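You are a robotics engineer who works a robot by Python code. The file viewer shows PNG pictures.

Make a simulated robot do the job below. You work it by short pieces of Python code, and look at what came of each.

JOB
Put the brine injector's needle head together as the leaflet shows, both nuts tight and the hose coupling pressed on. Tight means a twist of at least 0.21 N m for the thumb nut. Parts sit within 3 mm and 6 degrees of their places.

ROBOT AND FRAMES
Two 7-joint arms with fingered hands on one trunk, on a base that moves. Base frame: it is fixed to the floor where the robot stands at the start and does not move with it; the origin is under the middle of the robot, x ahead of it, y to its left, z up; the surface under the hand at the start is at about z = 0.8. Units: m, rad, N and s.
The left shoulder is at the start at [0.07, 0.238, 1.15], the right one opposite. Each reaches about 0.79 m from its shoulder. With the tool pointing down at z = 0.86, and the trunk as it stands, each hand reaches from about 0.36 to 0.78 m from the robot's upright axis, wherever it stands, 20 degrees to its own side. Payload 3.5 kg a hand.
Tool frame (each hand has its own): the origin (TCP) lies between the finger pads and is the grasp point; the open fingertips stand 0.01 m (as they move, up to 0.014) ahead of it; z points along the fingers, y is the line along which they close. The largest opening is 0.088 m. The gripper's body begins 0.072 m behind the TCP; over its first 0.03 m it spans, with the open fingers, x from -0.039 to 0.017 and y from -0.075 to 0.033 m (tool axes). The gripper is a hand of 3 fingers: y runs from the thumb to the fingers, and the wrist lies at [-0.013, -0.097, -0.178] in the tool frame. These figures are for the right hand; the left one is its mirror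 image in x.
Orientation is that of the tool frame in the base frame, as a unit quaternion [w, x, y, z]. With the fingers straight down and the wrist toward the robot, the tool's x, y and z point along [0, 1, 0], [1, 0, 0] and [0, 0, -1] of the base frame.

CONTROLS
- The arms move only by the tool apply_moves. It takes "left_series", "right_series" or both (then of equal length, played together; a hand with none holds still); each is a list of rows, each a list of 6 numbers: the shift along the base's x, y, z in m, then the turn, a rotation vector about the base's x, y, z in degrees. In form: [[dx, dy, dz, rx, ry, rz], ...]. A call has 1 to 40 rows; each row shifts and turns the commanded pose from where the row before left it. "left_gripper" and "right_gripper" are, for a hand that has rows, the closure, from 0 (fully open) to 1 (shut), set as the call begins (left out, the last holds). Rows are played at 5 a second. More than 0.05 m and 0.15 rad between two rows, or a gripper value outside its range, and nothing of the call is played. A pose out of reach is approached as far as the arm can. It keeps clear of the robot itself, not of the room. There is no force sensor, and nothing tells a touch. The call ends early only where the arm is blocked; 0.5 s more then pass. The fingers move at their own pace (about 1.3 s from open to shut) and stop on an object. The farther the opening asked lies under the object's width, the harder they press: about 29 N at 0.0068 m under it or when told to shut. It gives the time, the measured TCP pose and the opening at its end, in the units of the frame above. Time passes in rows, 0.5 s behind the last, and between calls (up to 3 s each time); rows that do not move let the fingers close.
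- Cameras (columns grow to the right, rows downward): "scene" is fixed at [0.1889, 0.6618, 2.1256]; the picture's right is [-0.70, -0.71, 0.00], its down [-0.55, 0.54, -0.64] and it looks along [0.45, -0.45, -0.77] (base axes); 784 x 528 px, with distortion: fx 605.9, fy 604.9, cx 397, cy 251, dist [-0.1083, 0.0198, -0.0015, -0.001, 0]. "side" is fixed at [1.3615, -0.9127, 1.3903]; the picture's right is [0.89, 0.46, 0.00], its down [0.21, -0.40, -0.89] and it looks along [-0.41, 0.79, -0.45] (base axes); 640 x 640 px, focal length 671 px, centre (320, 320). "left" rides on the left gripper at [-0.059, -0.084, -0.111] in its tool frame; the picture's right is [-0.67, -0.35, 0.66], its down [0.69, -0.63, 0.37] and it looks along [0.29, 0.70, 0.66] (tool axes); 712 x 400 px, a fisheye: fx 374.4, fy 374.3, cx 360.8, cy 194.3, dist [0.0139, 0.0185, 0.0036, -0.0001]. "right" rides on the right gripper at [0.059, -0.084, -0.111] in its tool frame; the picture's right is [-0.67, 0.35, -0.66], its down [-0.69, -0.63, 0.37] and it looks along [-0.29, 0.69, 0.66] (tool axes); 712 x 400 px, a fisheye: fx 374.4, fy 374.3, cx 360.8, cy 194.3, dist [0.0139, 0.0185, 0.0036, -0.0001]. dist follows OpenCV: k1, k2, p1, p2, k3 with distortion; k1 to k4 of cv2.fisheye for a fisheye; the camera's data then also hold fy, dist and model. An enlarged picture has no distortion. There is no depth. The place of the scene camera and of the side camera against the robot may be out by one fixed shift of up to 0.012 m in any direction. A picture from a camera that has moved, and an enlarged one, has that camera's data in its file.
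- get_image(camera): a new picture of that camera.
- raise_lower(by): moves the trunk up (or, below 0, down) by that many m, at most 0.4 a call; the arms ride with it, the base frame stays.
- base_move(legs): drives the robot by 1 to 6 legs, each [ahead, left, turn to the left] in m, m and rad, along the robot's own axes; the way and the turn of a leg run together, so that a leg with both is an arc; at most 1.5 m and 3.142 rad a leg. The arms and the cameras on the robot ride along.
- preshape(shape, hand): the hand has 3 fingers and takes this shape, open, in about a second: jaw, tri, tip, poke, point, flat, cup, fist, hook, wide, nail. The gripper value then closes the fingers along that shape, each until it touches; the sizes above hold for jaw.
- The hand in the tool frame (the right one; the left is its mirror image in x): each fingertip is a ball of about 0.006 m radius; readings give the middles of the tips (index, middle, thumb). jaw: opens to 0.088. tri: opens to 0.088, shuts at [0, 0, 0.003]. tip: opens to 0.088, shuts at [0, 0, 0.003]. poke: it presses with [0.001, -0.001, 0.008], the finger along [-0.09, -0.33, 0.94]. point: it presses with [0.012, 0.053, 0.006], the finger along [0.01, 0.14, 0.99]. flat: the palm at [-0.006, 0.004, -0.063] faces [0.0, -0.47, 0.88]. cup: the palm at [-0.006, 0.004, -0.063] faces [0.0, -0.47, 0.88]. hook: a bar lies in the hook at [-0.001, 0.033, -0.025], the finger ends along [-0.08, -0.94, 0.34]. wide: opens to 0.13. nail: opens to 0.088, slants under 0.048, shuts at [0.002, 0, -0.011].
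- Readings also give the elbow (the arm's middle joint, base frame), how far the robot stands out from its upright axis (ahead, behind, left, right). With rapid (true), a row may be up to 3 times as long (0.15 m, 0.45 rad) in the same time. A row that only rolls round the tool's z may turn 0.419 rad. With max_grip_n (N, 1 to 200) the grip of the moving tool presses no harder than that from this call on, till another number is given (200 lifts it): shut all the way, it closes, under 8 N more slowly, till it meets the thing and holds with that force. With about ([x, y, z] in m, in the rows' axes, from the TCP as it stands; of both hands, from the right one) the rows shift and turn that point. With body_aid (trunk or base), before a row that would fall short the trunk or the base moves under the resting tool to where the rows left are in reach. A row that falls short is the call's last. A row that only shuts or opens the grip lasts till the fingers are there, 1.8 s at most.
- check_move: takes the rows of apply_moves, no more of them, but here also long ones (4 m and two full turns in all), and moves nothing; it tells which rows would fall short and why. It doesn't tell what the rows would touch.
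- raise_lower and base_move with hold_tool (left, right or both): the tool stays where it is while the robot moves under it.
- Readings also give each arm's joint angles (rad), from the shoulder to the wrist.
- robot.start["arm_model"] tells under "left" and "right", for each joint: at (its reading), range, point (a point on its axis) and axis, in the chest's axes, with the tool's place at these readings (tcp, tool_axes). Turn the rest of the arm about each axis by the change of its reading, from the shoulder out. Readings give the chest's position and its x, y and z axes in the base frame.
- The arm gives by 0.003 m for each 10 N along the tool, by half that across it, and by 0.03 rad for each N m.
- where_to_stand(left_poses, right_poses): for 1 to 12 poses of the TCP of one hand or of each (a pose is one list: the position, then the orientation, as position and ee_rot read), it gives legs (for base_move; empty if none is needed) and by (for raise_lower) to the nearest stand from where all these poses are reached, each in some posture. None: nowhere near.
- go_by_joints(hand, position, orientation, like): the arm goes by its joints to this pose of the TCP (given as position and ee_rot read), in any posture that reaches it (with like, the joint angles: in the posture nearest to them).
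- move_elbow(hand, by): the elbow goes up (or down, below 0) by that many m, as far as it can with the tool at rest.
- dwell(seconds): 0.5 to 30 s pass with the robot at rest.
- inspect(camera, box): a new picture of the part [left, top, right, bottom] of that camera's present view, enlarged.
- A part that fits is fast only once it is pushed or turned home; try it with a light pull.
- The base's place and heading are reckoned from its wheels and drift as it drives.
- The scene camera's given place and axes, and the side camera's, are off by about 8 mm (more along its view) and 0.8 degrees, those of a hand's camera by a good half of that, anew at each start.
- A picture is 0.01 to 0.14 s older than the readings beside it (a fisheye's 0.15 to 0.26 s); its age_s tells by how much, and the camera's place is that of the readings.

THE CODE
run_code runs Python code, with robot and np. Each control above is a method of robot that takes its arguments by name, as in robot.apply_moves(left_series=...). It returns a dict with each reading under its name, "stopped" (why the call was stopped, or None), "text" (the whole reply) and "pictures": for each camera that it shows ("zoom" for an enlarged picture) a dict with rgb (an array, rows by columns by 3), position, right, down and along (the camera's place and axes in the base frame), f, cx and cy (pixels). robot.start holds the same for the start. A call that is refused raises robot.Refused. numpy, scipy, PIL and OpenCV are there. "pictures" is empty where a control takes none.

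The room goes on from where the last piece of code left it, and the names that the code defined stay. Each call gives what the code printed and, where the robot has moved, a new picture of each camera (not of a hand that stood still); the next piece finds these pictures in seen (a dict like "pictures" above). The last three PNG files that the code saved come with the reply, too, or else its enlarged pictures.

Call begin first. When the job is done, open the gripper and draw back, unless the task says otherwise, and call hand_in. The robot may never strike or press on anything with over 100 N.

Request:
begin()

```text
The code runs in /workdir/runs/start0.
time_s: 0.0
left_position: [0.4456, 0.2134, 0.9946]
left_ee_rot: [0.0, 0.706, 0.708, -0.002]
left_width: 0.0874
left_shape: jaw
left_fingertips: [[-0.0047, 0.0491, 0.0019], [0.0092, 0.0506, 0.003], [0.0007, -0.0503, 0.0012]]
left_joint angles: [1.025, 1.267, -0.684, 2.365, 1.585, -1.878, 1.838]
left_elbow: [0.2367, 0.4863, 1.1214]
right_position: [0.4392, -0.112, 1.0248]
right_ee_rot: [0.0, 0.707, 0.707, 0.0]
right_width: 0.0874
right_shape: jaw
right_fingertips: [[0.005, 0.0491, 0.0019], [-0.0091, 0.0497, 0.0024], [0.0006, -0.0498, 0.0008]]
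right_joint angles: [1.7, 1.101, -1.278, 2.314, -2.597, 1.822, -2.091]
right_elbow: [0.3101, -0.4112, 1.2236]
trunk travel left (down, up): [-0.225, 0.23]
robot x, y, heading: [0.0022, -0.0006, -0.003]
stands out: [0.509, 0.23, 0.554, 0.474]
chest position: [0.0159, -0.0004, 1.1473]
chest axes: [[0.9898, -0.0001, -0.1427], [0.0, 1.0, -0.0004], [0.1427, 0.0004, 0.9898]]
at 0 s; pictures: scene, right, left, side
```

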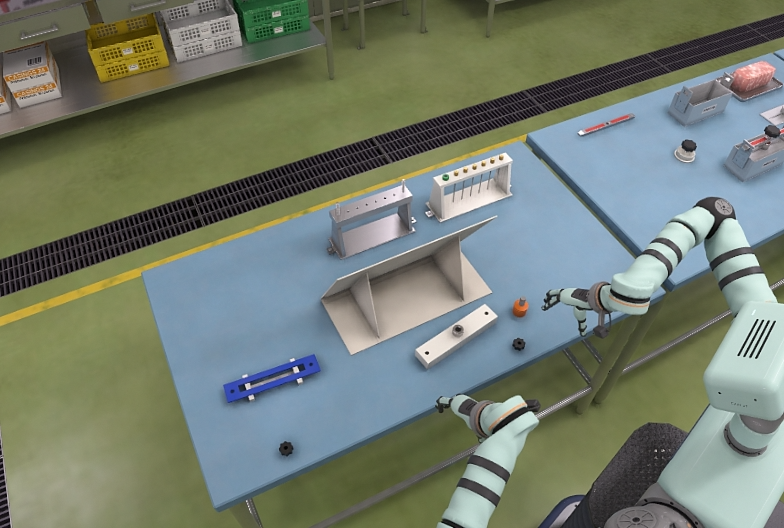

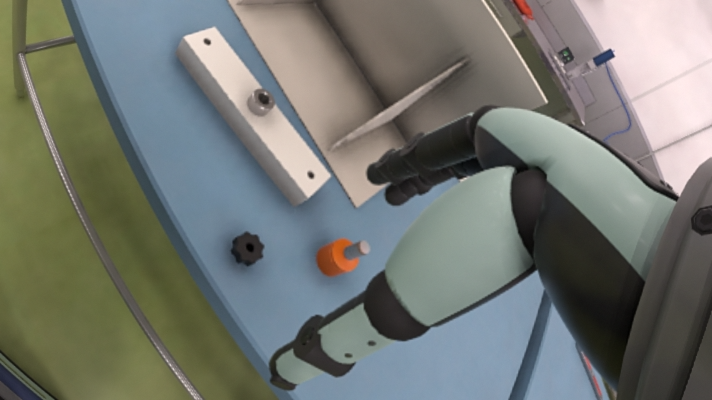

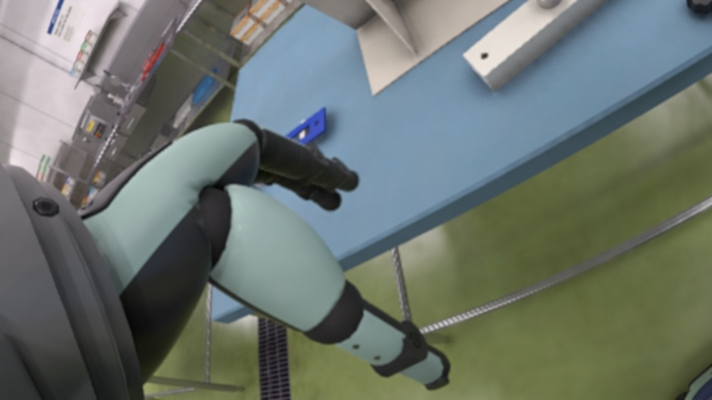

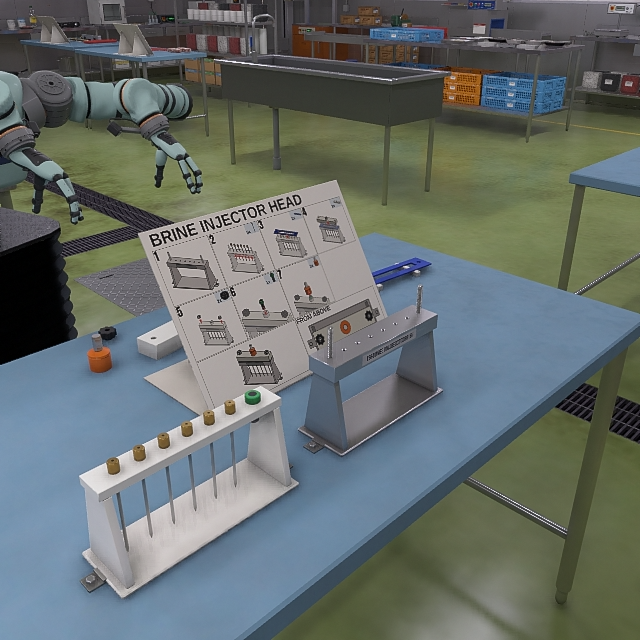

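```python
from PIL import Image
import os
def save(p,name):
    Image.fromarray(np.asarray(p['rgb']).astype('uint8')).save(name)
r=robot.inspect(camera='side',box=[135,175,395,415])
print(r['text'])
save(r['pictures']['zoom'],'a.png')
r=robot.inspect(camera='side',box=[145,220,265,340])
save(r['pictures']['zoom'],'b.png')
r=robot.inspect(camera='side',box=[250,185,370,305])
save(r['pictures']['zoom'],'c.png')
print(robot.start.keys())
print(robot.start['arm_model'])
```

```text
2.46 times; it has an f, cx and cy of its own
dict_keys(['stopped', 'text', 'time_s', 'left_position', 'left_ee_rot', 'left_width', 'left_shape', 'left_fingertips', 'left_joint angles', 'left_elbow', 'right_position', 'right_ee_rot', 'right_width', 'right_shape', 'right_fingertips', 'right_joint angles', 'right_elbow', 'trunk travel left (down, up)', 'robot x, y, heading', 'stands out', 'chest position', 'chest axes', 'pictures', 'arm_model'])
{'left': {'at': [1.02468, 1.26659, -0.68365, 2.3644, 1.58424, -1.87867, 1.83766], 'range': [[-1.15192, 2.96706], [-0.40143, 2.56563], [-2.56563, 2.56563], [0.03491, 2.51327], [-2.86234, 2.86234], [-2.86234, 2.86234], [-3.00197, 3.00197]], 'point': [[0.0364, 0.1725, 0.0009], [0.0534, 0.2371, 0.0101], [0.0972, 0.316, 0.0068], [0.224, 0.4869, 0.0068], [0.2739, 0.4087, 0.0315], [0.3219, 0.2251, 0.0736], [0.361, 0.2251, 0.0349]], 'axis': [[0.0009, -0.9552, -0.2959], [0.5169, -0.2528, 0.8178], [-0.4856, -0.8734, 0.0369], [0.2201, -0.163, -0.9618], [-0.2471, 0.9445, -0.2166], [-0.9433, 0.2272, -0.2422], [-0.7109, -0.0005, 0.7033]], 'slides': [False, False, False, False, False, False, False], 'tcp': [0.4435, 0.2125, -0.0883], 'tool_axes': [[-0.0011, 1.0, -0.0004], [0.9895, 0.0011, 0.1446], [0.1446, -0.0002, -0.9895]]}, 'right': {'at': [1.69978, 1.10078, -1.27723, 2.31413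, -2.5974, 1.82247, -2.09038], 'range': [[-1.15192, 2.96706], [-0.40143, 2.56563], [-2.56563, 2.56563], [0.03491, 2.51327], [-2.86234, 2.86234], [-2.86234, 2.86234], [-3.00197, 3.00197]], 'point': [[0.0364, -0.1735, 0.0008], [0.0561, -0.2342, 0.0223], [0.1184, -0.2938, 0.0493], [0.2823, -0.4112, 0.1172], [0.3102, -0.3195, 0.1192], [0.3116, -0.1257, 0.1033], [0.3507, -0.1257, 0.0646]], 'axis': [[-0.0008, -0.9555, 0.2951], [0.1314, -0.2927, -0.9471], [0.6896, -0.6594, 0.2994], [-0.3319, 0.0798, 0.9399], [0.0072, 0.9966, -0.082], [-0.1735, 0.4302, -0.8859], [0.7108, 0.0006, -0.7035]], 'slides': [False, False, False, False, False, False, False], 'tcp': [0.4332, -0.1129, -0.0587], 'tool_axes': [[-0.0005, 1.0, 0.0003], [0.9895, 0.0004, 0.1443], [0.1443, 0.0004, -0.9895]]}}
at 0 s; pictures: a.png, b.png, c.png
```

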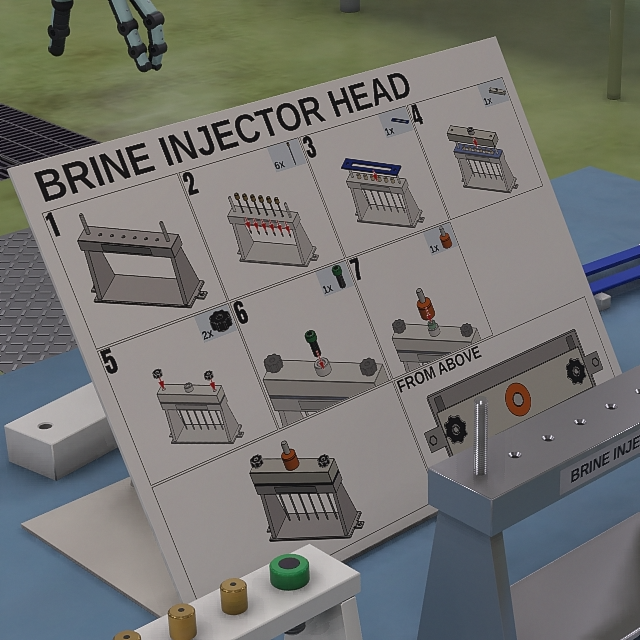

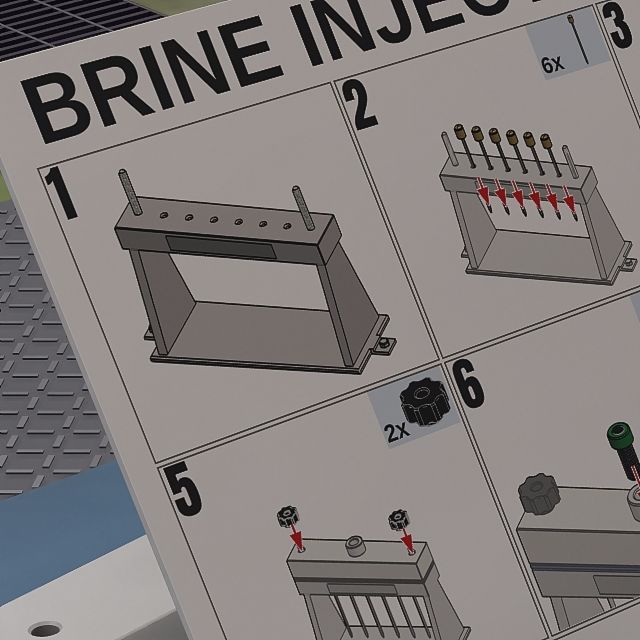

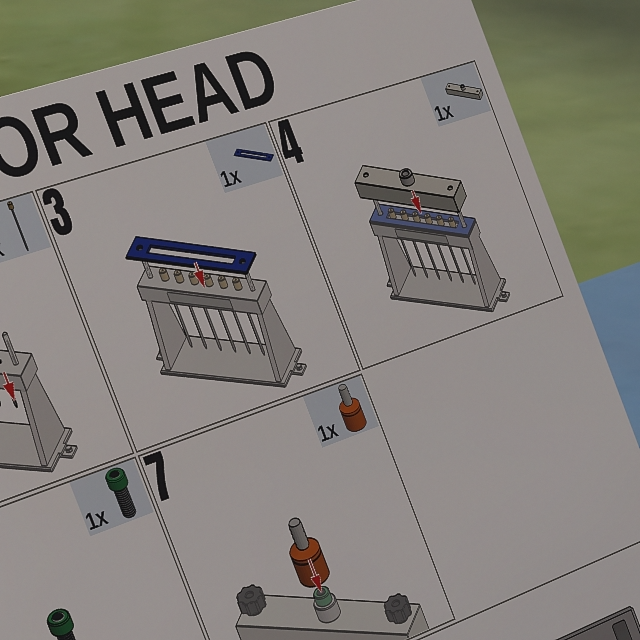

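```python
r=robot.inspect(camera='side',box=[215,250,325,360])
save(r['pictures']['zoom'],'a.png')
r=robot.inspect(camera='side',box=[280,270,450,440])
save(r['pictures']['zoom'],'b.png')
r=robot.inspect(camera='side',box=[70,370,310,610])
save(r['pictures']['zoom'],'c.png')
print({k:v for k,v in r['pictures']['zoom'].items() if k!='rgb'})
for c in robot.start['pictures']:
    print(c,{k:v for k,v in robot.start['pictures'][c].items() if k!='rgb'})
```

```text
{'position': array([ 1.3615, -0.9127,  1.3903]), 'right': array([0.8895, 0.457 , 0.    ]), 'down': array([ 0.2053, -0.3995, -0.8935]), 'along': array([-0.4083,  0.7947, -0.4491]), 'f': 1790.2, 'cx': 666.7, 'cy': -133.3, 'age_s': 0.046}
scene {'position': array([0.1889, 0.6618, 2.1256]), 'right': array([-0.7043, -0.7099,  0.    ]), 'down': array([-0.5472,  0.5428, -0.6371]), 'along': array([ 0.4523, -0.4487, -0.7708]), 'f': 605.9, 'cx': 397.0, 'cy': 251.0, 'fy': 604.9, 'dist': array([-0.1083,  0.0198, -0.0015, -0.001 ,  0.    ]), 'model': 'radial', 'age_s': 0.029}
right {'position': array([ 0.3546, -0.0539,  1.1364]), 'right': array([ 0.3499, -0.6689,  0.6558]), 'down': array([-0.6295, -0.6864, -0.3641]), 'along': array([ 0.6937, -0.2854, -0.6612]), 'f': 374.4, 'cx': 360.8, 'cy': 194.3, 'fy': 374.3, 'dist': array([ 0.0139,  0.0185,  0.0036, -0.0001]), 'model': 'fisheye', 'age_s': 0.196}
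left {'position': array([0.3613, 0.1555, 1.1046]), 'right': array([-0.3482, -0.6703, -0.6553]), 'down': array([-0.631 ,  0.6846, -0.3649]), 'along': array([ 0.6933,  0.2865, -0.6613]), 'f': 374.4, 'cx': 360.8, 'cy': 194.3, 'fy': 374.3, 'dist': array([ 0.0139,  0.0185,  0.0036, -0.0001]), 'model': 'fisheye', 'age_s': 0.214}
side {'position': array([ 1.3615, -0.9127,  1.3903]), 'right': array([0.8895, 0.457 , 0.    ]), 'down': array([ 0.2053, -0.3995, -0.8935]), 'along': array([-0.4083,  0.7947, -0.4491]), 'f': 671.3, 'cx': 320.0, 'cy': 320.0, 'age_s': 0.046}
at 0 s; pictures: a.png, b.png, c.png
```

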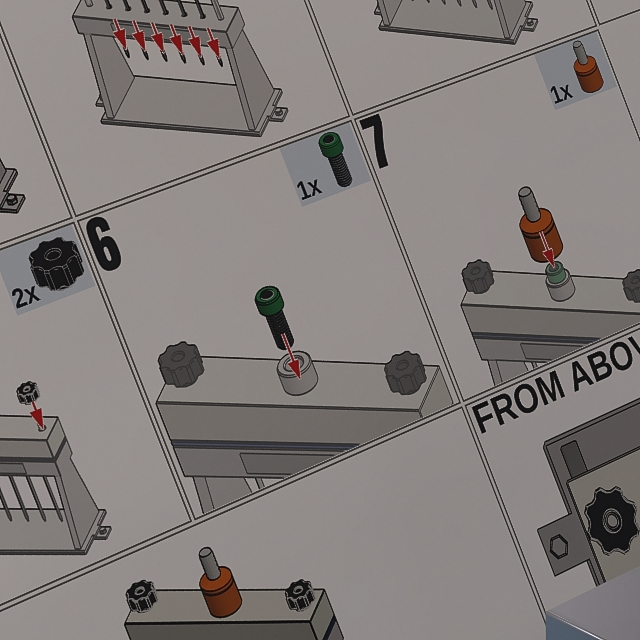

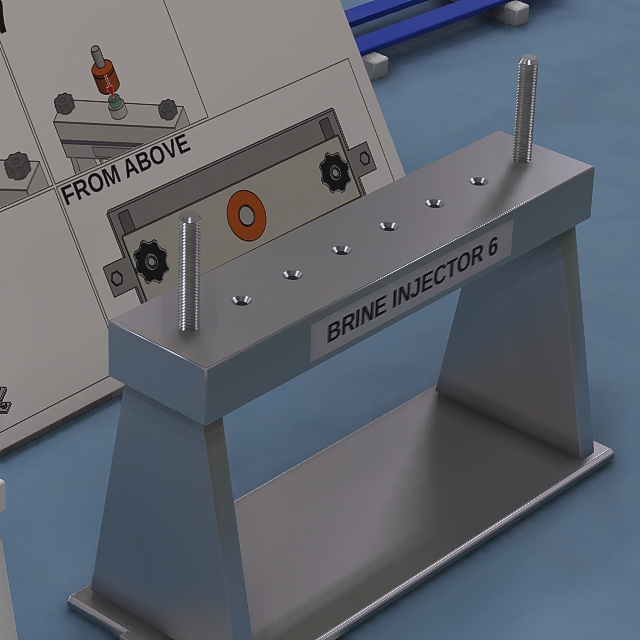

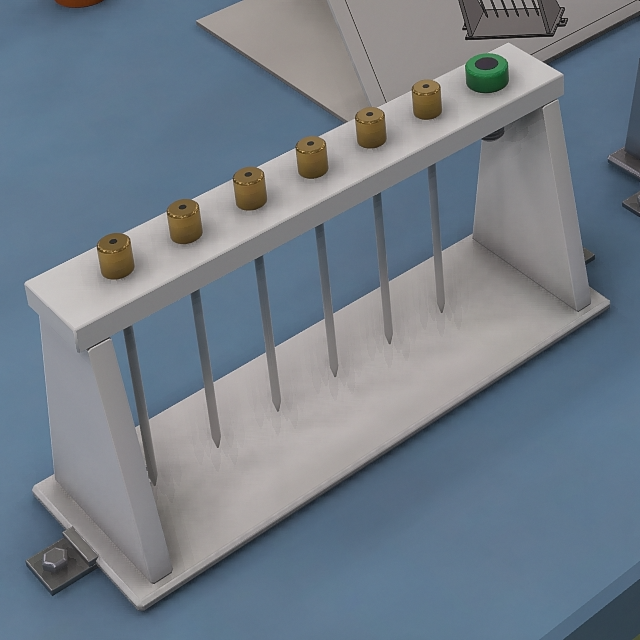

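```python
r=robot.inspect(camera='scene',box=[315,135,525,275])
save(r['pictures']['zoom'],'a.png'); z1=r['pictures']['zoom']
r=robot.inspect(camera='scene',box=[400,275,550,375])
save(r['pictures']['zoom'],'b.png'); z2=r['pictures']['zoom']
r=robot.inspect(camera='scene',box=[195,340,375,465])
save(r['pictures']['zoom'],'c.png'); z3=r['pictures']['zoom']
for z in (z1,z2,z3): print({k:v for k,v in z.items() if k!='rgb'}, z['rgb'].shape)
```

```text
{'position': array([0.1889, 0.6618, 2.1256]), 'right': array([-0.7043, -0.7099,  0.    ]), 'down': array([-0.5472,  0.5428, -0.6371]), 'along': array([ 0.4523, -0.4487, -0.7708]), 'f': 2244.8, 'cx': 305.2, 'cy': 435.5, 'age_s': 0.029} (527, 784, 3)
{'position': array([0.1889, 0.6618, 2.1256]), 'right': array([-0.7043, -0.7099,  0.    ]), 'down': array([-0.5472,  0.5428, -0.6371]), 'along': array([ 0.4523, -0.4487, -0.7708]), 'f': 3125.2, 'cx': -15.7, 'cy': -123.4, 'age_s': 0.029} (527, 784, 3)
{'position': array([0.1889, 0.6618, 2.1256]), 'right': array([-0.7043, -0.7099,  0.    ]), 'down': array([-0.5472,  0.5428, -0.6371]), 'along': array([ 0.4523, -0.4487, -0.7708]), 'f': 2440.1, 'cx': 853.8, 'cy': -360.4, 'age_s': 0.029} (527, 784, 3)
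at 0 s; pictures: a.png, b.png, c.png
```

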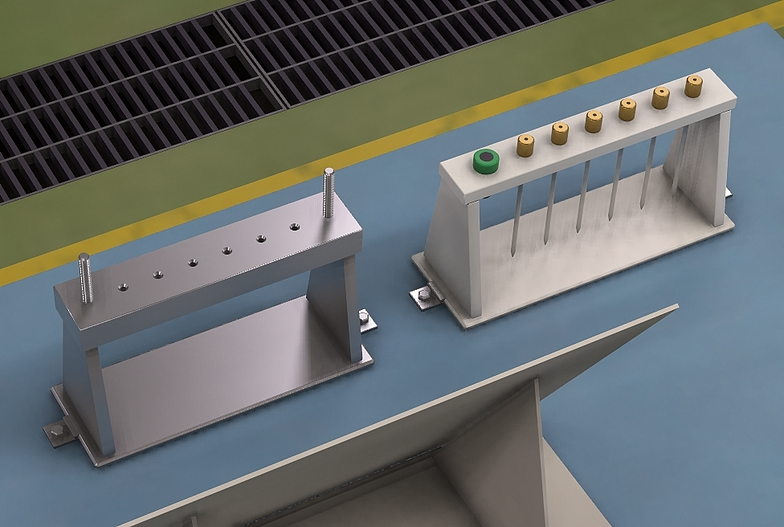

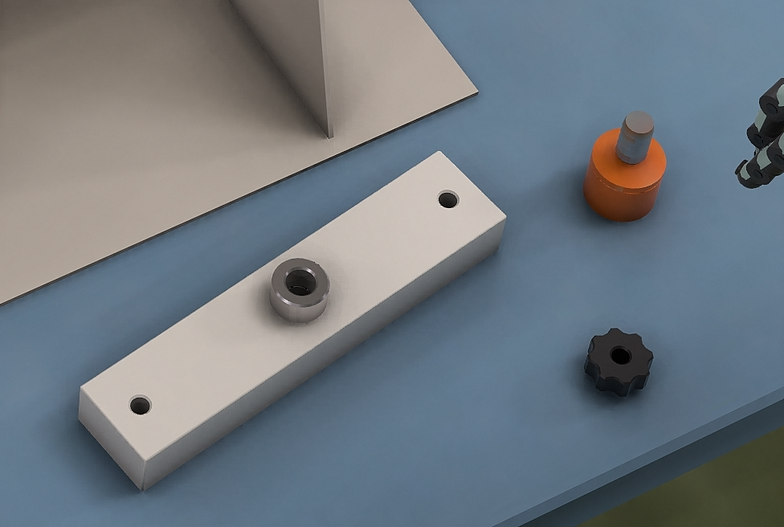

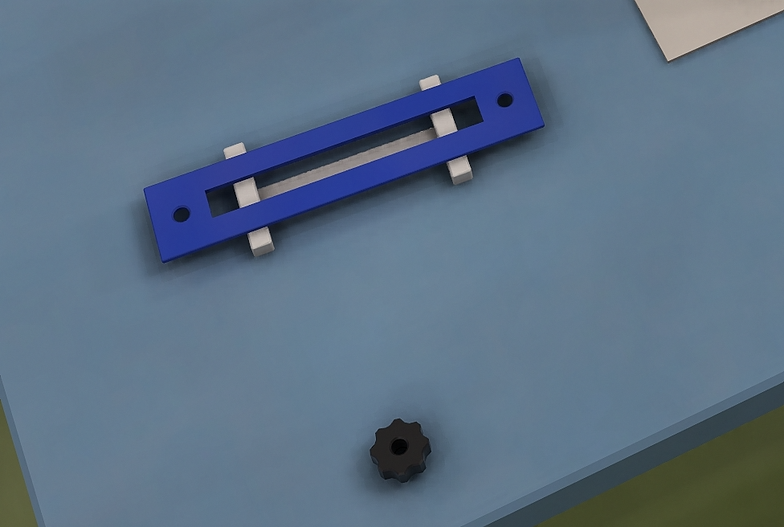

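```python
import cv2
from scipy.spatial.transform import Rotation as Rot
np.set_printoptions(precision=4,suppress=True,linewidth=150)
def camR(p): return np.array([p['right'],p['down'],p['along']]).T
def ray(p,u,v):
    f=p['f'];fy=p.get('fy',f)
    K=np.array([[f,0,p['cx']],[0,fy,p['cy']],[0,0,1.]])
    m=p.get('model')
    pt=np.array([[[u,v]]],float)
    if m=='fisheye': x,y=cv2.fisheye.undistortPoints(pt,K,np.array(p['dist'],float)[:4])[0,0]
    elif m=='radial': x,y=cv2.undistortPoints(pt,K,np.array(p['dist'],float))[0,0]
    else: x,y=(u-p['cx'])/f,(v-p['cy'])/fy
    d=camR(p)@np.array([x,y,1.]); return np.array(p['position'],float),d/np.linalg.norm(d)
def proj(p,X):
    X=np.atleast_2d(np.array(X,float)); c=(X-p['position'])@camR(p)
    f=p['f'];fy=p.get('fy',f)
    K=np.array([[f,0,p['cx']],[0,fy,p['cy']],[0,0,1.]])
    m=p.get('model')
    if m=='fisheye': uv=cv2.fisheye.projectPoints(c[None],np.zeros(3),np.zeros(3),K,np.array(p['dist'],float)[:4])[0][0]
    elif m=='radial': uv=cv2.projectPoints(c,np.zeros(3),np.zeros(3),K,np.array(p['dist'],float))[0][:,0]
    else: uv=np.c_[f*c[:,0]/c[:,2]+p['cx'],fy*c[:,1]/c[:,2]+p['cy']]
    return uv if len(uv)>1 else uv[0]
def onz(p,u,v,z):
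    o,d=ray(p,u,v); return o+d*(z-o[2])/d[2]
def tri(*obs):
    A=np.zeros((3,3));b=np.zeros(3);rs=[ray(*o) for o in obs]
    for o,d in rs:
        M=np.eye(3)-np.outer(d,d);A+=M;b+=M@o
    X=np.linalg.solve(A,b)
    return X,[round(float(np.linalg.norm(np.cross(X-o,d))),4) for o,d in rs]
S0=robot.start['pictures']
s_st=robot.inspect(camera='side',box=[280,270,450,440])['pictures']['zoom']
s_rk=robot.inspect(camera='side',box=[70,370,310,610])['pictures']['zoom']
print('stud tops',tri((z1,85,257),(s_st,528,60)),tri((z1,329,171),(s_st,190,217)))
print('stud bases',tri((z1,87,301),(s_st,523,160)),tri((z1,328,216),(s_st,188,329)))
for a,b in zip([(123,287),(158,275),(193,263),(227,251),(261,239),(295,227)],[(479,181),(434,203),(389,226),(341,250),(292,275),(241,300)]):
    print('hole',tri((z1,*a),(s_st,*b)))
for a,b in zip([(486,156),(526,139),(560,127),(594,115),(628,103),(661,91),(694,79)],[(487,63),(427,86),(370,114),(311,143),(249,175),(183,207),(114,241)]):
    print('needle',tri((z1,*a),(s_rk,*b)))
print('tip',tri((z1,513,257),(s_rk,442,313)))
print('leaflet corners',tri((S0['scene'],497,217),(S0['side'],138,242)),tri((S0['scene'],337,280),(S0['side'],337,180)))
print('table corner',tri((S0['scene'],143,272),(S0['side'],640,313)))
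for n,uv in dict(c1=(143,272),c2=(216,507),c3=(527,139),c4=(662,275),l1=(352,353),l2=(493,292),l3=(321,299)).items(): print(n,onz(S0['scene'],*uv,0.8))
print('coupling top',tri((z2,639,122),(S0['side'],96,336)))
print('nut1',tri((z2,621,355),(S0['side'],108,329)))
print('man hole',tri((z2,449,199),(S0['side'],154,338)))
print('nut2',onz(z3,399,446,0.815),'gasket',onz(z3,181,214,0.815),onz(z3,505,100,0.815))
```

```text
stud tops (array([ 1.0769, -0.0102,  0.9823]), [0.0079, 0.0079]) (array([ 1.0181, -0.1964,  0.9819]), [0.0082, 0.0082])
stud bases (array([ 1.0779, -0.0089,  0.9371]), [0.0082, 0.0082]) (array([ 1.0179, -0.1961,  0.9361]), [0.0085, 0.0085])
hole (array([ 1.0693, -0.0365,  0.9377]), [0.0085, 0.0085])
hole (array([ 1.0604, -0.0629,  0.9376]), [0.0086, 0.0086])
hole (array([ 1.0519, -0.0895,  0.9374]), [0.0083, 0.0083])
hole (array([ 1.0433, -0.116 ,  0.9372]), [0.0085, 0.0085])
hole (array([ 1.0349, -0.1427,  0.937 ]), [0.0085, 0.0085])
hole (array([ 1.0263, -0.1694,  0.9371]), [0.0084, 0.0084])
needle (array([ 0.9768, -0.3264,  0.9397]), [0.0087, 0.0087])
needle (array([ 0.9661, -0.3595,  0.9432]), [0.0084, 0.0084])
needle (array([ 0.9567, -0.389 ,  0.943 ]), [0.0088, 0.0088])
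needle (array([ 0.9473, -0.4184,  0.943 ]), [0.0089, 0.0089])
needle (array([ 0.9382, -0.4483,  0.9427]), [0.0088, 0.0088])
needle (array([ 0.929 , -0.4778,  0.9429]), [0.0091, 0.0091])
needle (array([ 0.9198, -0.5073,  0.9431]), [0.0091, 0.0091])
tip (array([ 0.9662, -0.3595,  0.8134]), [0.0091, 0.0091])
leaflet corners (array([ 0.7169, -0.2139,  1.0553]), [0.0084, 0.0084]) (array([0.8364, 0.1937, 1.0668]), [0.0075, 0.0075])
table corner (array([1.3887, 0.4504, 0.8099]), [0.0124, 0.0124])
c1 [1.4142 0.4508 0.8   ]
c2 [0.7323 0.6704 0.8   ]
c3 [ 1.0062 -0.7691  0.8   ]
c4 [ 0.3799 -0.5761  0.8   ]
l1 [0.8106 0.2034 0.8   ]
l2 [ 0.6823 -0.1924  0.8   ]
l3 [0.9914 0.1515 0.8   ]
coupling top (array([ 0.5855, -0.1993,  0.8625]), [0.0093, 0.0093])
nut1 (array([ 0.5214, -0.1118,  0.8201]), [0.0086, 0.0086])
man hole (array([ 0.6331, -0.1153,  0.831 ]), [0.0086, 0.0086])
nut2 [0.7268 0.4788 0.815 ] gasket [0.9258 0.4836 0.815 ] [0.8504 0.3017 0.815 ]
at 0 s; pictures: 011_zoom.png, 012_zoom.png
```

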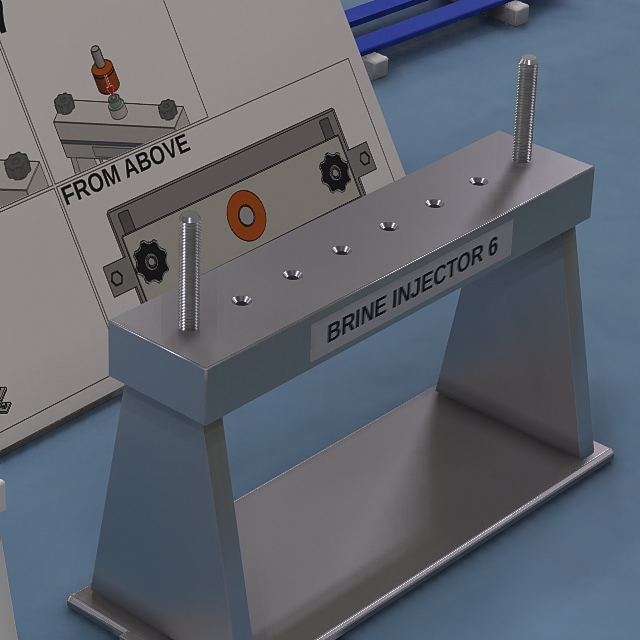

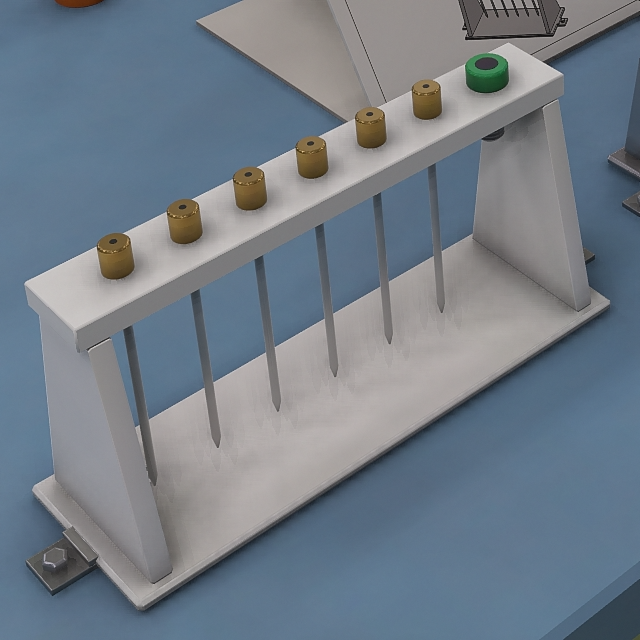

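```python
def Rz(a): return Rot.from_euler('z',a,degrees=True)
R0=Rot.from_matrix(np.array([[0,1,0],[1,0,0],[0,0,-1.]]).T)
def q_of(R): x,y,z,w=R.as_quat(); return [float(w),float(x),float(y),float(z)]
def R_of(q): return Rot.from_quat([q[1],q[2],q[3],q[0]])
def down(yaw): return Rz(yaw)*R0
def pose(p,R): return [float(v) for v in p]+q_of(R)
for P in ([pose([1.05,-0.1,1.1],down(-18))],[pose([1.05,-0.1,1.1],down(162))],[pose([0.65,-0.02,0.82],down(-10))],[pose([0.89,0.39,0.82],down(-20))]):
    print(robot.where_to_stand(right_poses=P)['text'])
for n,uv,z in [('shelf leg',(331,78),0),('shelf front',(325,44),0.25),('shelf front',(0,140),0.25),('yellow',(0,320),0),('yellow',(520,140),0),('grate',(0,260),0),('grate',(400,140),0),('leg',(425,35),0),('left',(0,450),0)]:
    print(n,onz(S0['scene'],*uv,z))
print('side table2',onz(S0['side'],570,175,0.8),onz(S0['side'],565,288,0),'leg',onz(S0['side'],560,602,0), 'sink leg',onz(S0['side'],385,204,0),onz(S0['side'],428,190,0))
save(robot.inspect(camera='scene',box=[420,250,784,528])['pictures']['zoom'],'a.png')
```

```text
legs: [[0.3, 0.15, 0.0], [0.0, 0.0, 1.047]]
by: 0.0
legs: None
by: None
legs: []
by: -0.2
legs: [[0.3, 0.375, 0.0]]
by: -0.1
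shelf leg [ 2.6783 -1.2476  0.    ]
shelf front [ 2.6665 -1.2184  0.25  ]
shelf front [3.202  0.4749 0.25  ]
yellow [2.3715 0.9236 0.    ]
yellow [ 1.5211 -1.5984  0.    ]
grate [2.7095 0.7897 0.    ]
grate [ 1.976  -1.1339  0.    ]
leg [ 2.6161 -2.0062  0.    ]
left [1.7931 1.1637 0.    ]
side table2 [1.0817 1.5102 0.8   ] [1.0419 2.4408 0.    ] leg [1.3547 0.42   0.    ] sink leg [-0.3257  3.3708  0.    ] [-0.1743  3.8493  0.    ]
at 0 s; pictures: scene, side, a.png
```

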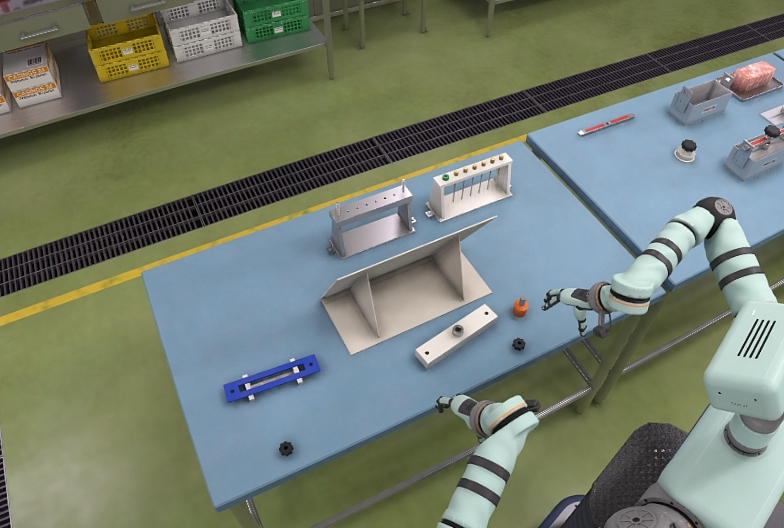

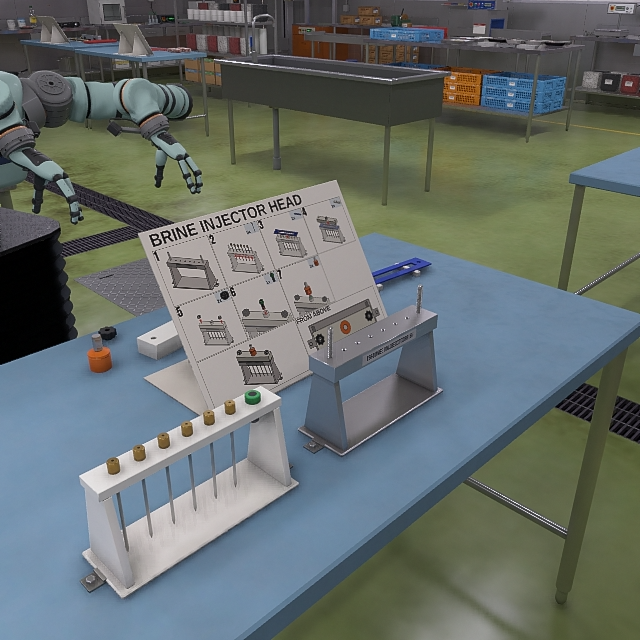

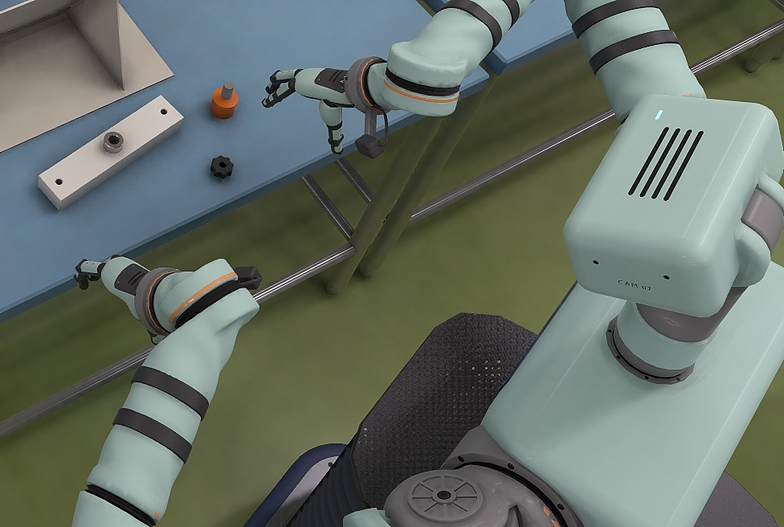

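```python
from PIL import ImageDraw
ST=dict(robot.start)
def upd(r):
    for k,v in r.items():
        if k not in('pictures',): ST[k]=v
    if r.get('stopped'): print('STOPPED:',r['stopped'])
    return r
def P(h): return np.array(ST[h+'_position'],float)
def RR(h): return R_of(ST[h+'_ee_rot'])
def tips(h): return P(h)+RR(h).apply(np.array(ST[h+'_fingertips']))
def rows_to(p0,Ra,p1,Rb,v=0.03,w=7.5):
    d=np.array(p1,float)-p0; rv=(Rb*Ra.inv()).as_rotvec(degrees=True)
    n=int(max(1,np.ceil(np.linalg.norm(d)/v),np.ceil(np.linalg.norm(rv)/w)))
    return [[float(x) for x in np.r_[d/n,rv/n]]]*n
def play(h,rows,g=None,**kw):
    r=None
    for i in range(0,len(rows),40):
        a={h+'_series':rows[i:i+40]}
        if g is not None: a[h+'_gripper']=float(g)
        r=upd(robot.apply_moves(**a,**kw))
        if r.get('stopped'): break
    return r
def show(h):
    R=RR(h); z=R.apply([0,0,1]); y=R.apply([0,1,0])
    print(h,'p',P(h),'z',z,'yaw %.1f'%np.degrees(np.arctan2(y[1],y[0])),'w',ST[h+'_width'],'j',ST[h+'_joint angles'],'t',ST['time_s'])
def goto(h,p=None,R=None,v=0.03,w=7.5,g=None,q=False,**kw):
    p=P(h) if p is None else np.array(p,float); R=RR(h) if R is None else R
    r=play(h,rows_to(P(h),RR(h),p,R,v,w),g,**kw)
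    e=P(h)-p; ea=(RR(h)*R.inv()).as_rotvec(degrees=True)
    if not q or np.linalg.norm(e)>0.003: print(h,'at',P(h),'err mm',np.round(e*1e3,1),'deg',np.round(ea,2),'w',ST[h+'_width'])
    return r
def chk(h,p,R,frm=None):
    d=np.array(p,float)-P(h); rv=(R*RR(h).inv()).as_rotvec(degrees=True)
    return robot.check_move(**{h+'_series':[[float(x) for x in np.r_[d,rv]]]})['text']
DIM=dict(scene=(784,528),side=(640,640),left=(712,400),right=(712,400))
def zoom_uv(cam,uv,k=6):
    W,H=DIM[cam]; w,h=W/k,H/k
    l=min(max(uv[0]-w/2,0),W-w); t=min(max(uv[1]-h/2,0),H-h)
    z=robot.inspect(camera=cam,box=[int(round(l)),int(round(t)),int(round(l+w)),int(round(t+h))])['pictures']['zoom']
    z['cam']=cam
    return z
def mark(p,Xs,col=(255,0,0),r=4,im=None):
    if im is None: im=Image.fromarray(np.asarray(p['rgb']).astype('uint8'))
    d=ImageDraw.Draw(im)
    for uv in np.atleast_2d(proj(p,Xs)):
        u,v=uv; d.line([u-r,v,u+r,v],fill=col); d.line([u,v-r,u,v+r],fill=col)
    return im
def grid(ims,name,cols=2):
    ims=[Image.fromarray(np.asarray(i['rgb']).astype('uint8')) if isinstance(i,dict) else i for i in ims]
    w=max(i.width for i in ims);h=max(i.height for i in ims);rows=(len(ims)+cols-1)//cols
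    G=Image.new('RGB',(w*cols,h*rows))
    for k,i in enumerate(ims): G.paste(i,((k%cols)*w,(k//cols)*h))
    G.save(name)
Z0={}
for h in('right','left'):
    for c in('scene','side'):
        Z0[h,c]=zoom_uv(c,proj(S0[c],P(h)+[0,0,0.02]))
grid([mark(Z0['right','scene'],tips('right')),mark(Z0['right','side'],tips('right'))],'a.png')
grid([mark(Z0['left','scene'],tips('left')),mark(Z0['left','side'],tips('left'))],'b.png')
zr=robot.inspect(camera='right',box=[160,0,516,400])['pictures']['zoom']
print({k:v for k,v in zr.items() if k!='rgb'},zr['rgb'].shape)
grid([mark(zr,tips('right')),mark(S0['right'],tips('right'))],'c.png')
print(proj(zr,tips('right')))
```

```text
{'position': array([ 0.3546, -0.0539,  1.1364]), 'right': array([ 0.3499, -0.6689,  0.6558]), 'down': array([-0.6295, -0.6864, -0.3641]), 'along': array([ 0.6937, -0.2854, -0.6612]), 'f': 545.1, 'cx': 402.6, 'cy': 343.5, 'age_s': 0.196} (712, 712, 3)
[[426.0397 324.458 ]
 [452.4886 352.4775]
 [293.1073 621.0382]]
at 0 s; pictures: a.png, b.png, c.png
```

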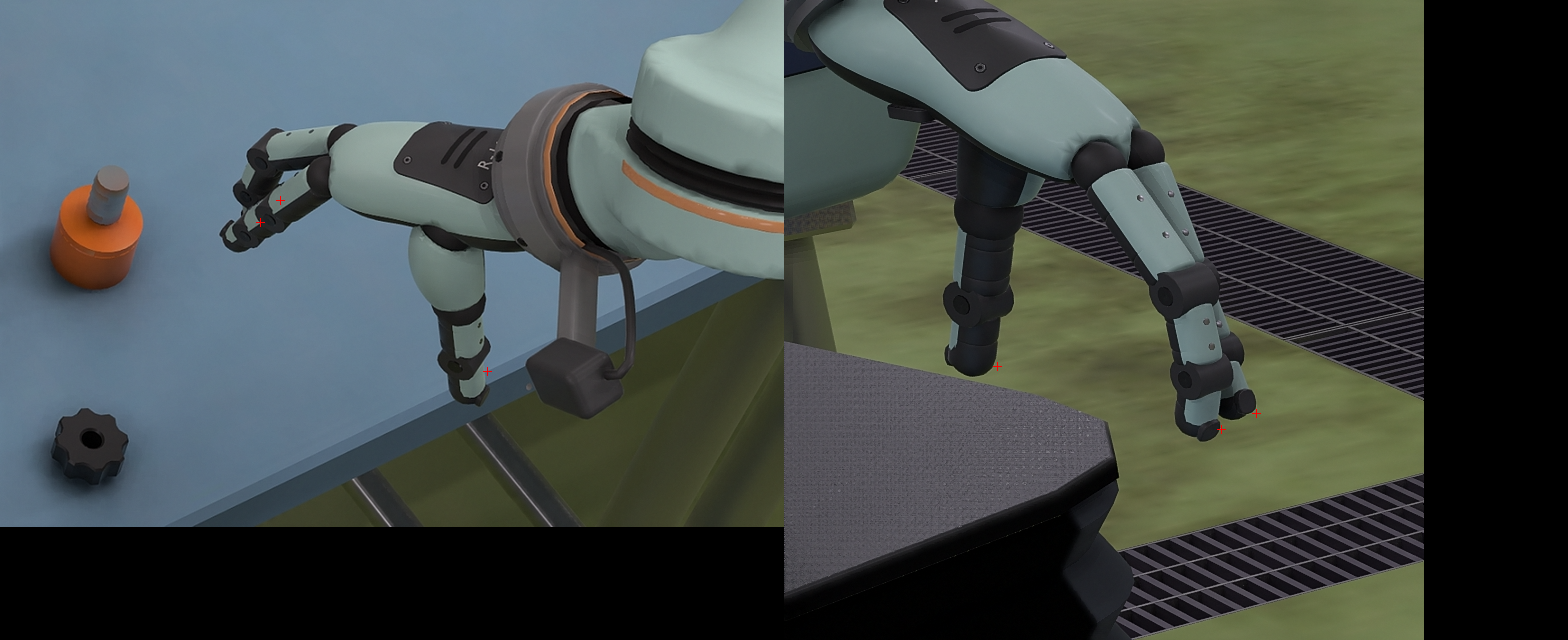

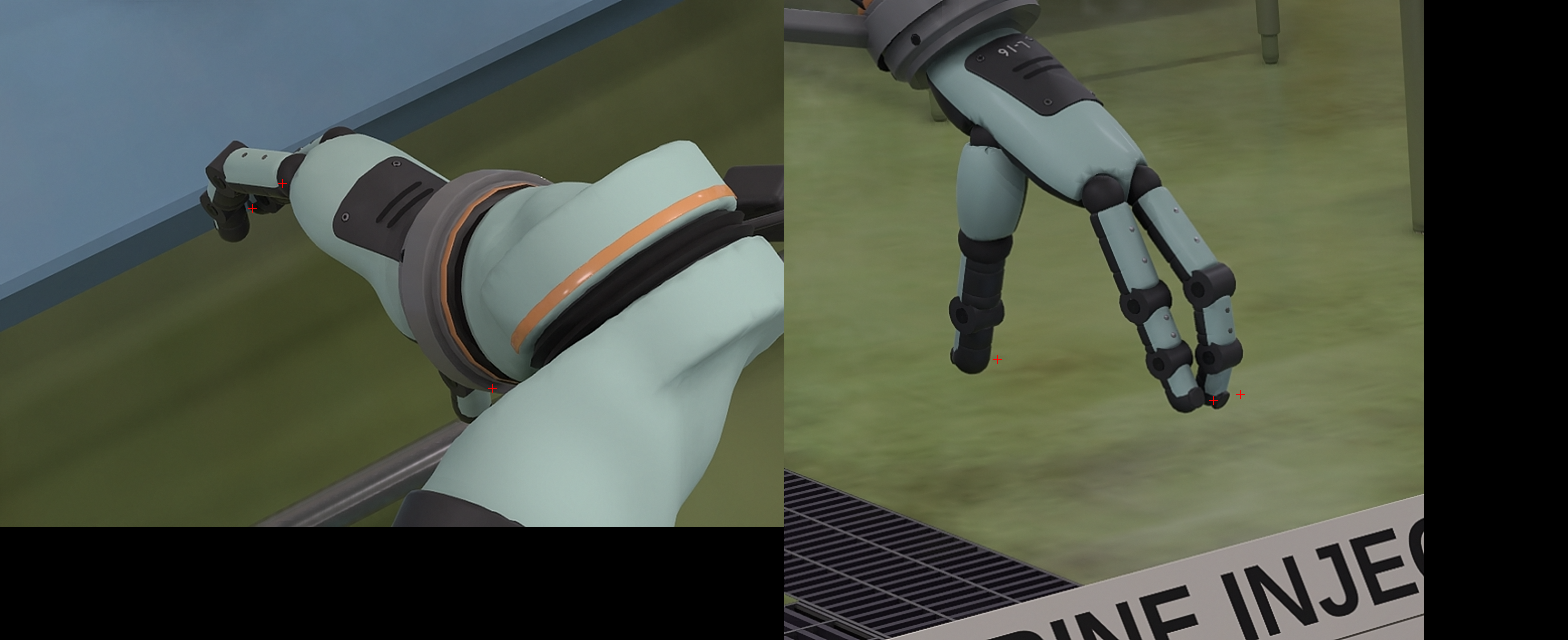

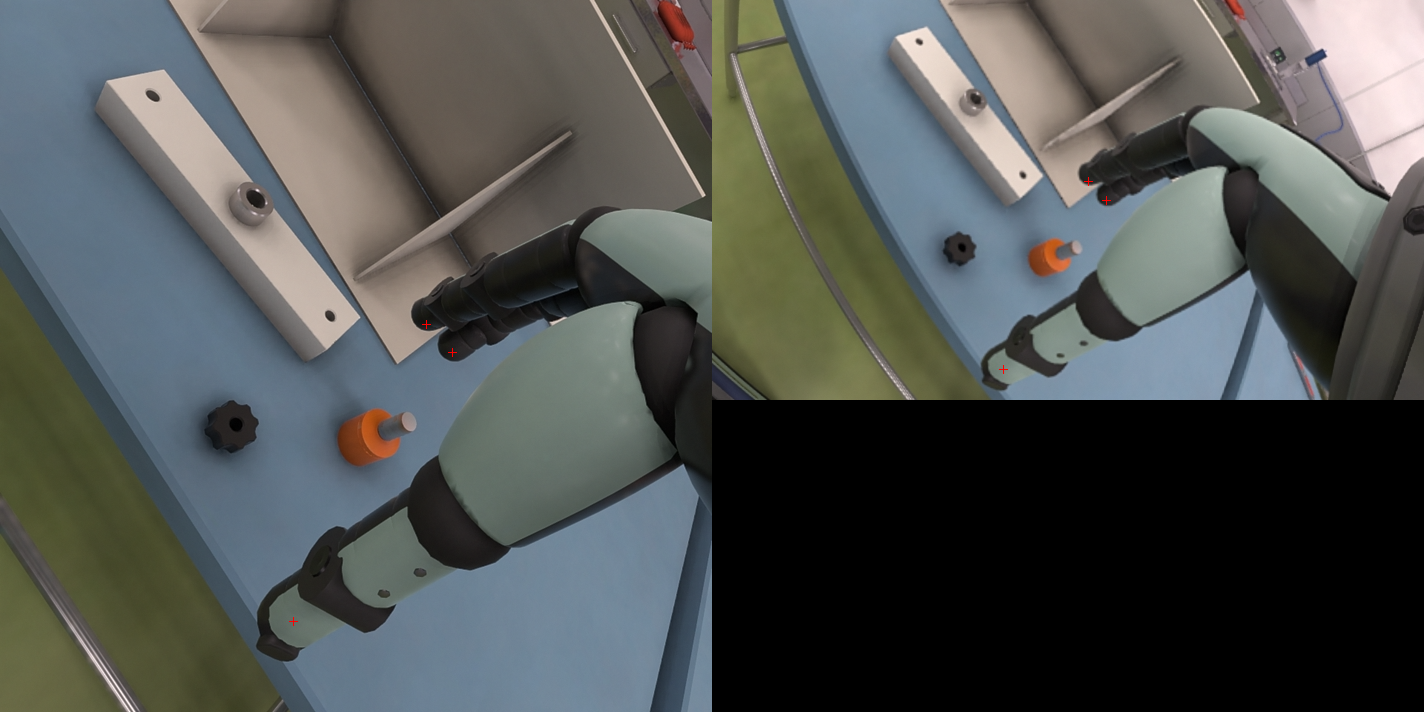

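```python
STAND=0
def tag(z,cam):
    z['cam']=cam; z['stand']=STAND
    z['tool']={h:(P(h).copy(),RR(h)) for h in('left','right')}
    z['tips']={h:np.array(ST[h+'_fingertips']) for h in('left','right')}
    return z
def zbox(cam,box): return tag(robot.inspect(camera=cam,box=[int(round(b)) for b in box])['pictures']['zoom'],cam)
def full(cam): return tag(robot.get_image(camera=cam)['pictures'][cam],cam)
for z,c in[(z1,'scene'),(z2,'scene'),(z3,'scene'),(s_st,'side'),(s_rk,'side'),(zr,'right')]+[(S0[c],c) for c in S0]+[(Z0[k],k[1]) for k in Z0]: tag(z,c)
s_lo=zbox('side',[80,300,190,410])
CAL=[]
def calshot(h='right'):
    d={'hand':zbox(h,[100,0,500,400] if h=='right' else [212,0,612,400])}
    for c in('scene','side'): d[c]=tag(zoom_uv(c,proj(S0[c],P(h)+RR(h).apply([0,0,-0.05]))),c)
    CAL.append(d); return d
for p,yaw in [([0.52,-0.10,0.95],0),([0.52,-0.08,0.95],55),([0.52,-0.2,0.97],90)]:
    print(chk('right',p,down(yaw)))
    goto('right',p,down(yaw)); show('right')
    d=calshot(); grid([d['hand'],d['scene'],d['side']],'cal%d.png'%len(CAL),3)
```

```text
every row is in reach
right fingertips at the last pose, as now bent (base frame): [[0.568, -0.095, 0.95], [0.569, -0.109, 0.949], [0.469, -0.101, 0.951]]
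right at [ 0.5204 -0.0987  0.9537] err mm [0.4 1.3 3.7] deg [0. 0. 0.] w 0.0875
right p [ 0.5204 -0.0987  0.9537] z [ 0.  0. -1.] yaw 0.0 w 0.0875 j [1.56, 0.944, -1.368, 1.993, -2.7, 1.602, -2.121] t 1.9
every row is in reach
right fingertips at the last pose, as now bent (base frame): [[0.542, -0.039, 0.947], [0.554, -0.046, 0.946], [0.49, -0.123, 0.948]]
right at [ 0.5186 -0.0823  0.9489] err mm [-1.4 -2.3 -1.1] deg [-0.14 -0.07  0.34] w 0.0878
right p [ 0.5186 -0.0823  0.9489] z [ 0.0013 -0.0025 -1.    ] yaw 55.3 w 0.0878 j [2.339, 0.705, -2.555, 1.81, -2.267, -0.171, -1.709] t 5.0
every row is in reach
right fingertips at the last pose, as now bent (base frame): [[0.515, -0.151, 0.967], [0.53, -0.15, 0.966], [0.52, -0.25, 0.968]]
right at [ 0.5222 -0.2009  0.9704] err mm [ 2.2 -0.9  0.4] deg [ 0.11 -0.   -0.46] w 0.0878
right p [ 0.5222 -0.2009  0.9704] z [ 0.     0.002 -1.   ] yaw 89.5 w 0.0878 j [2.217, 0.967, -2.555, 1.524, -2.738, -0.974, -1.555] t 6.5
at 7 s; pictures: scene, right, side
```

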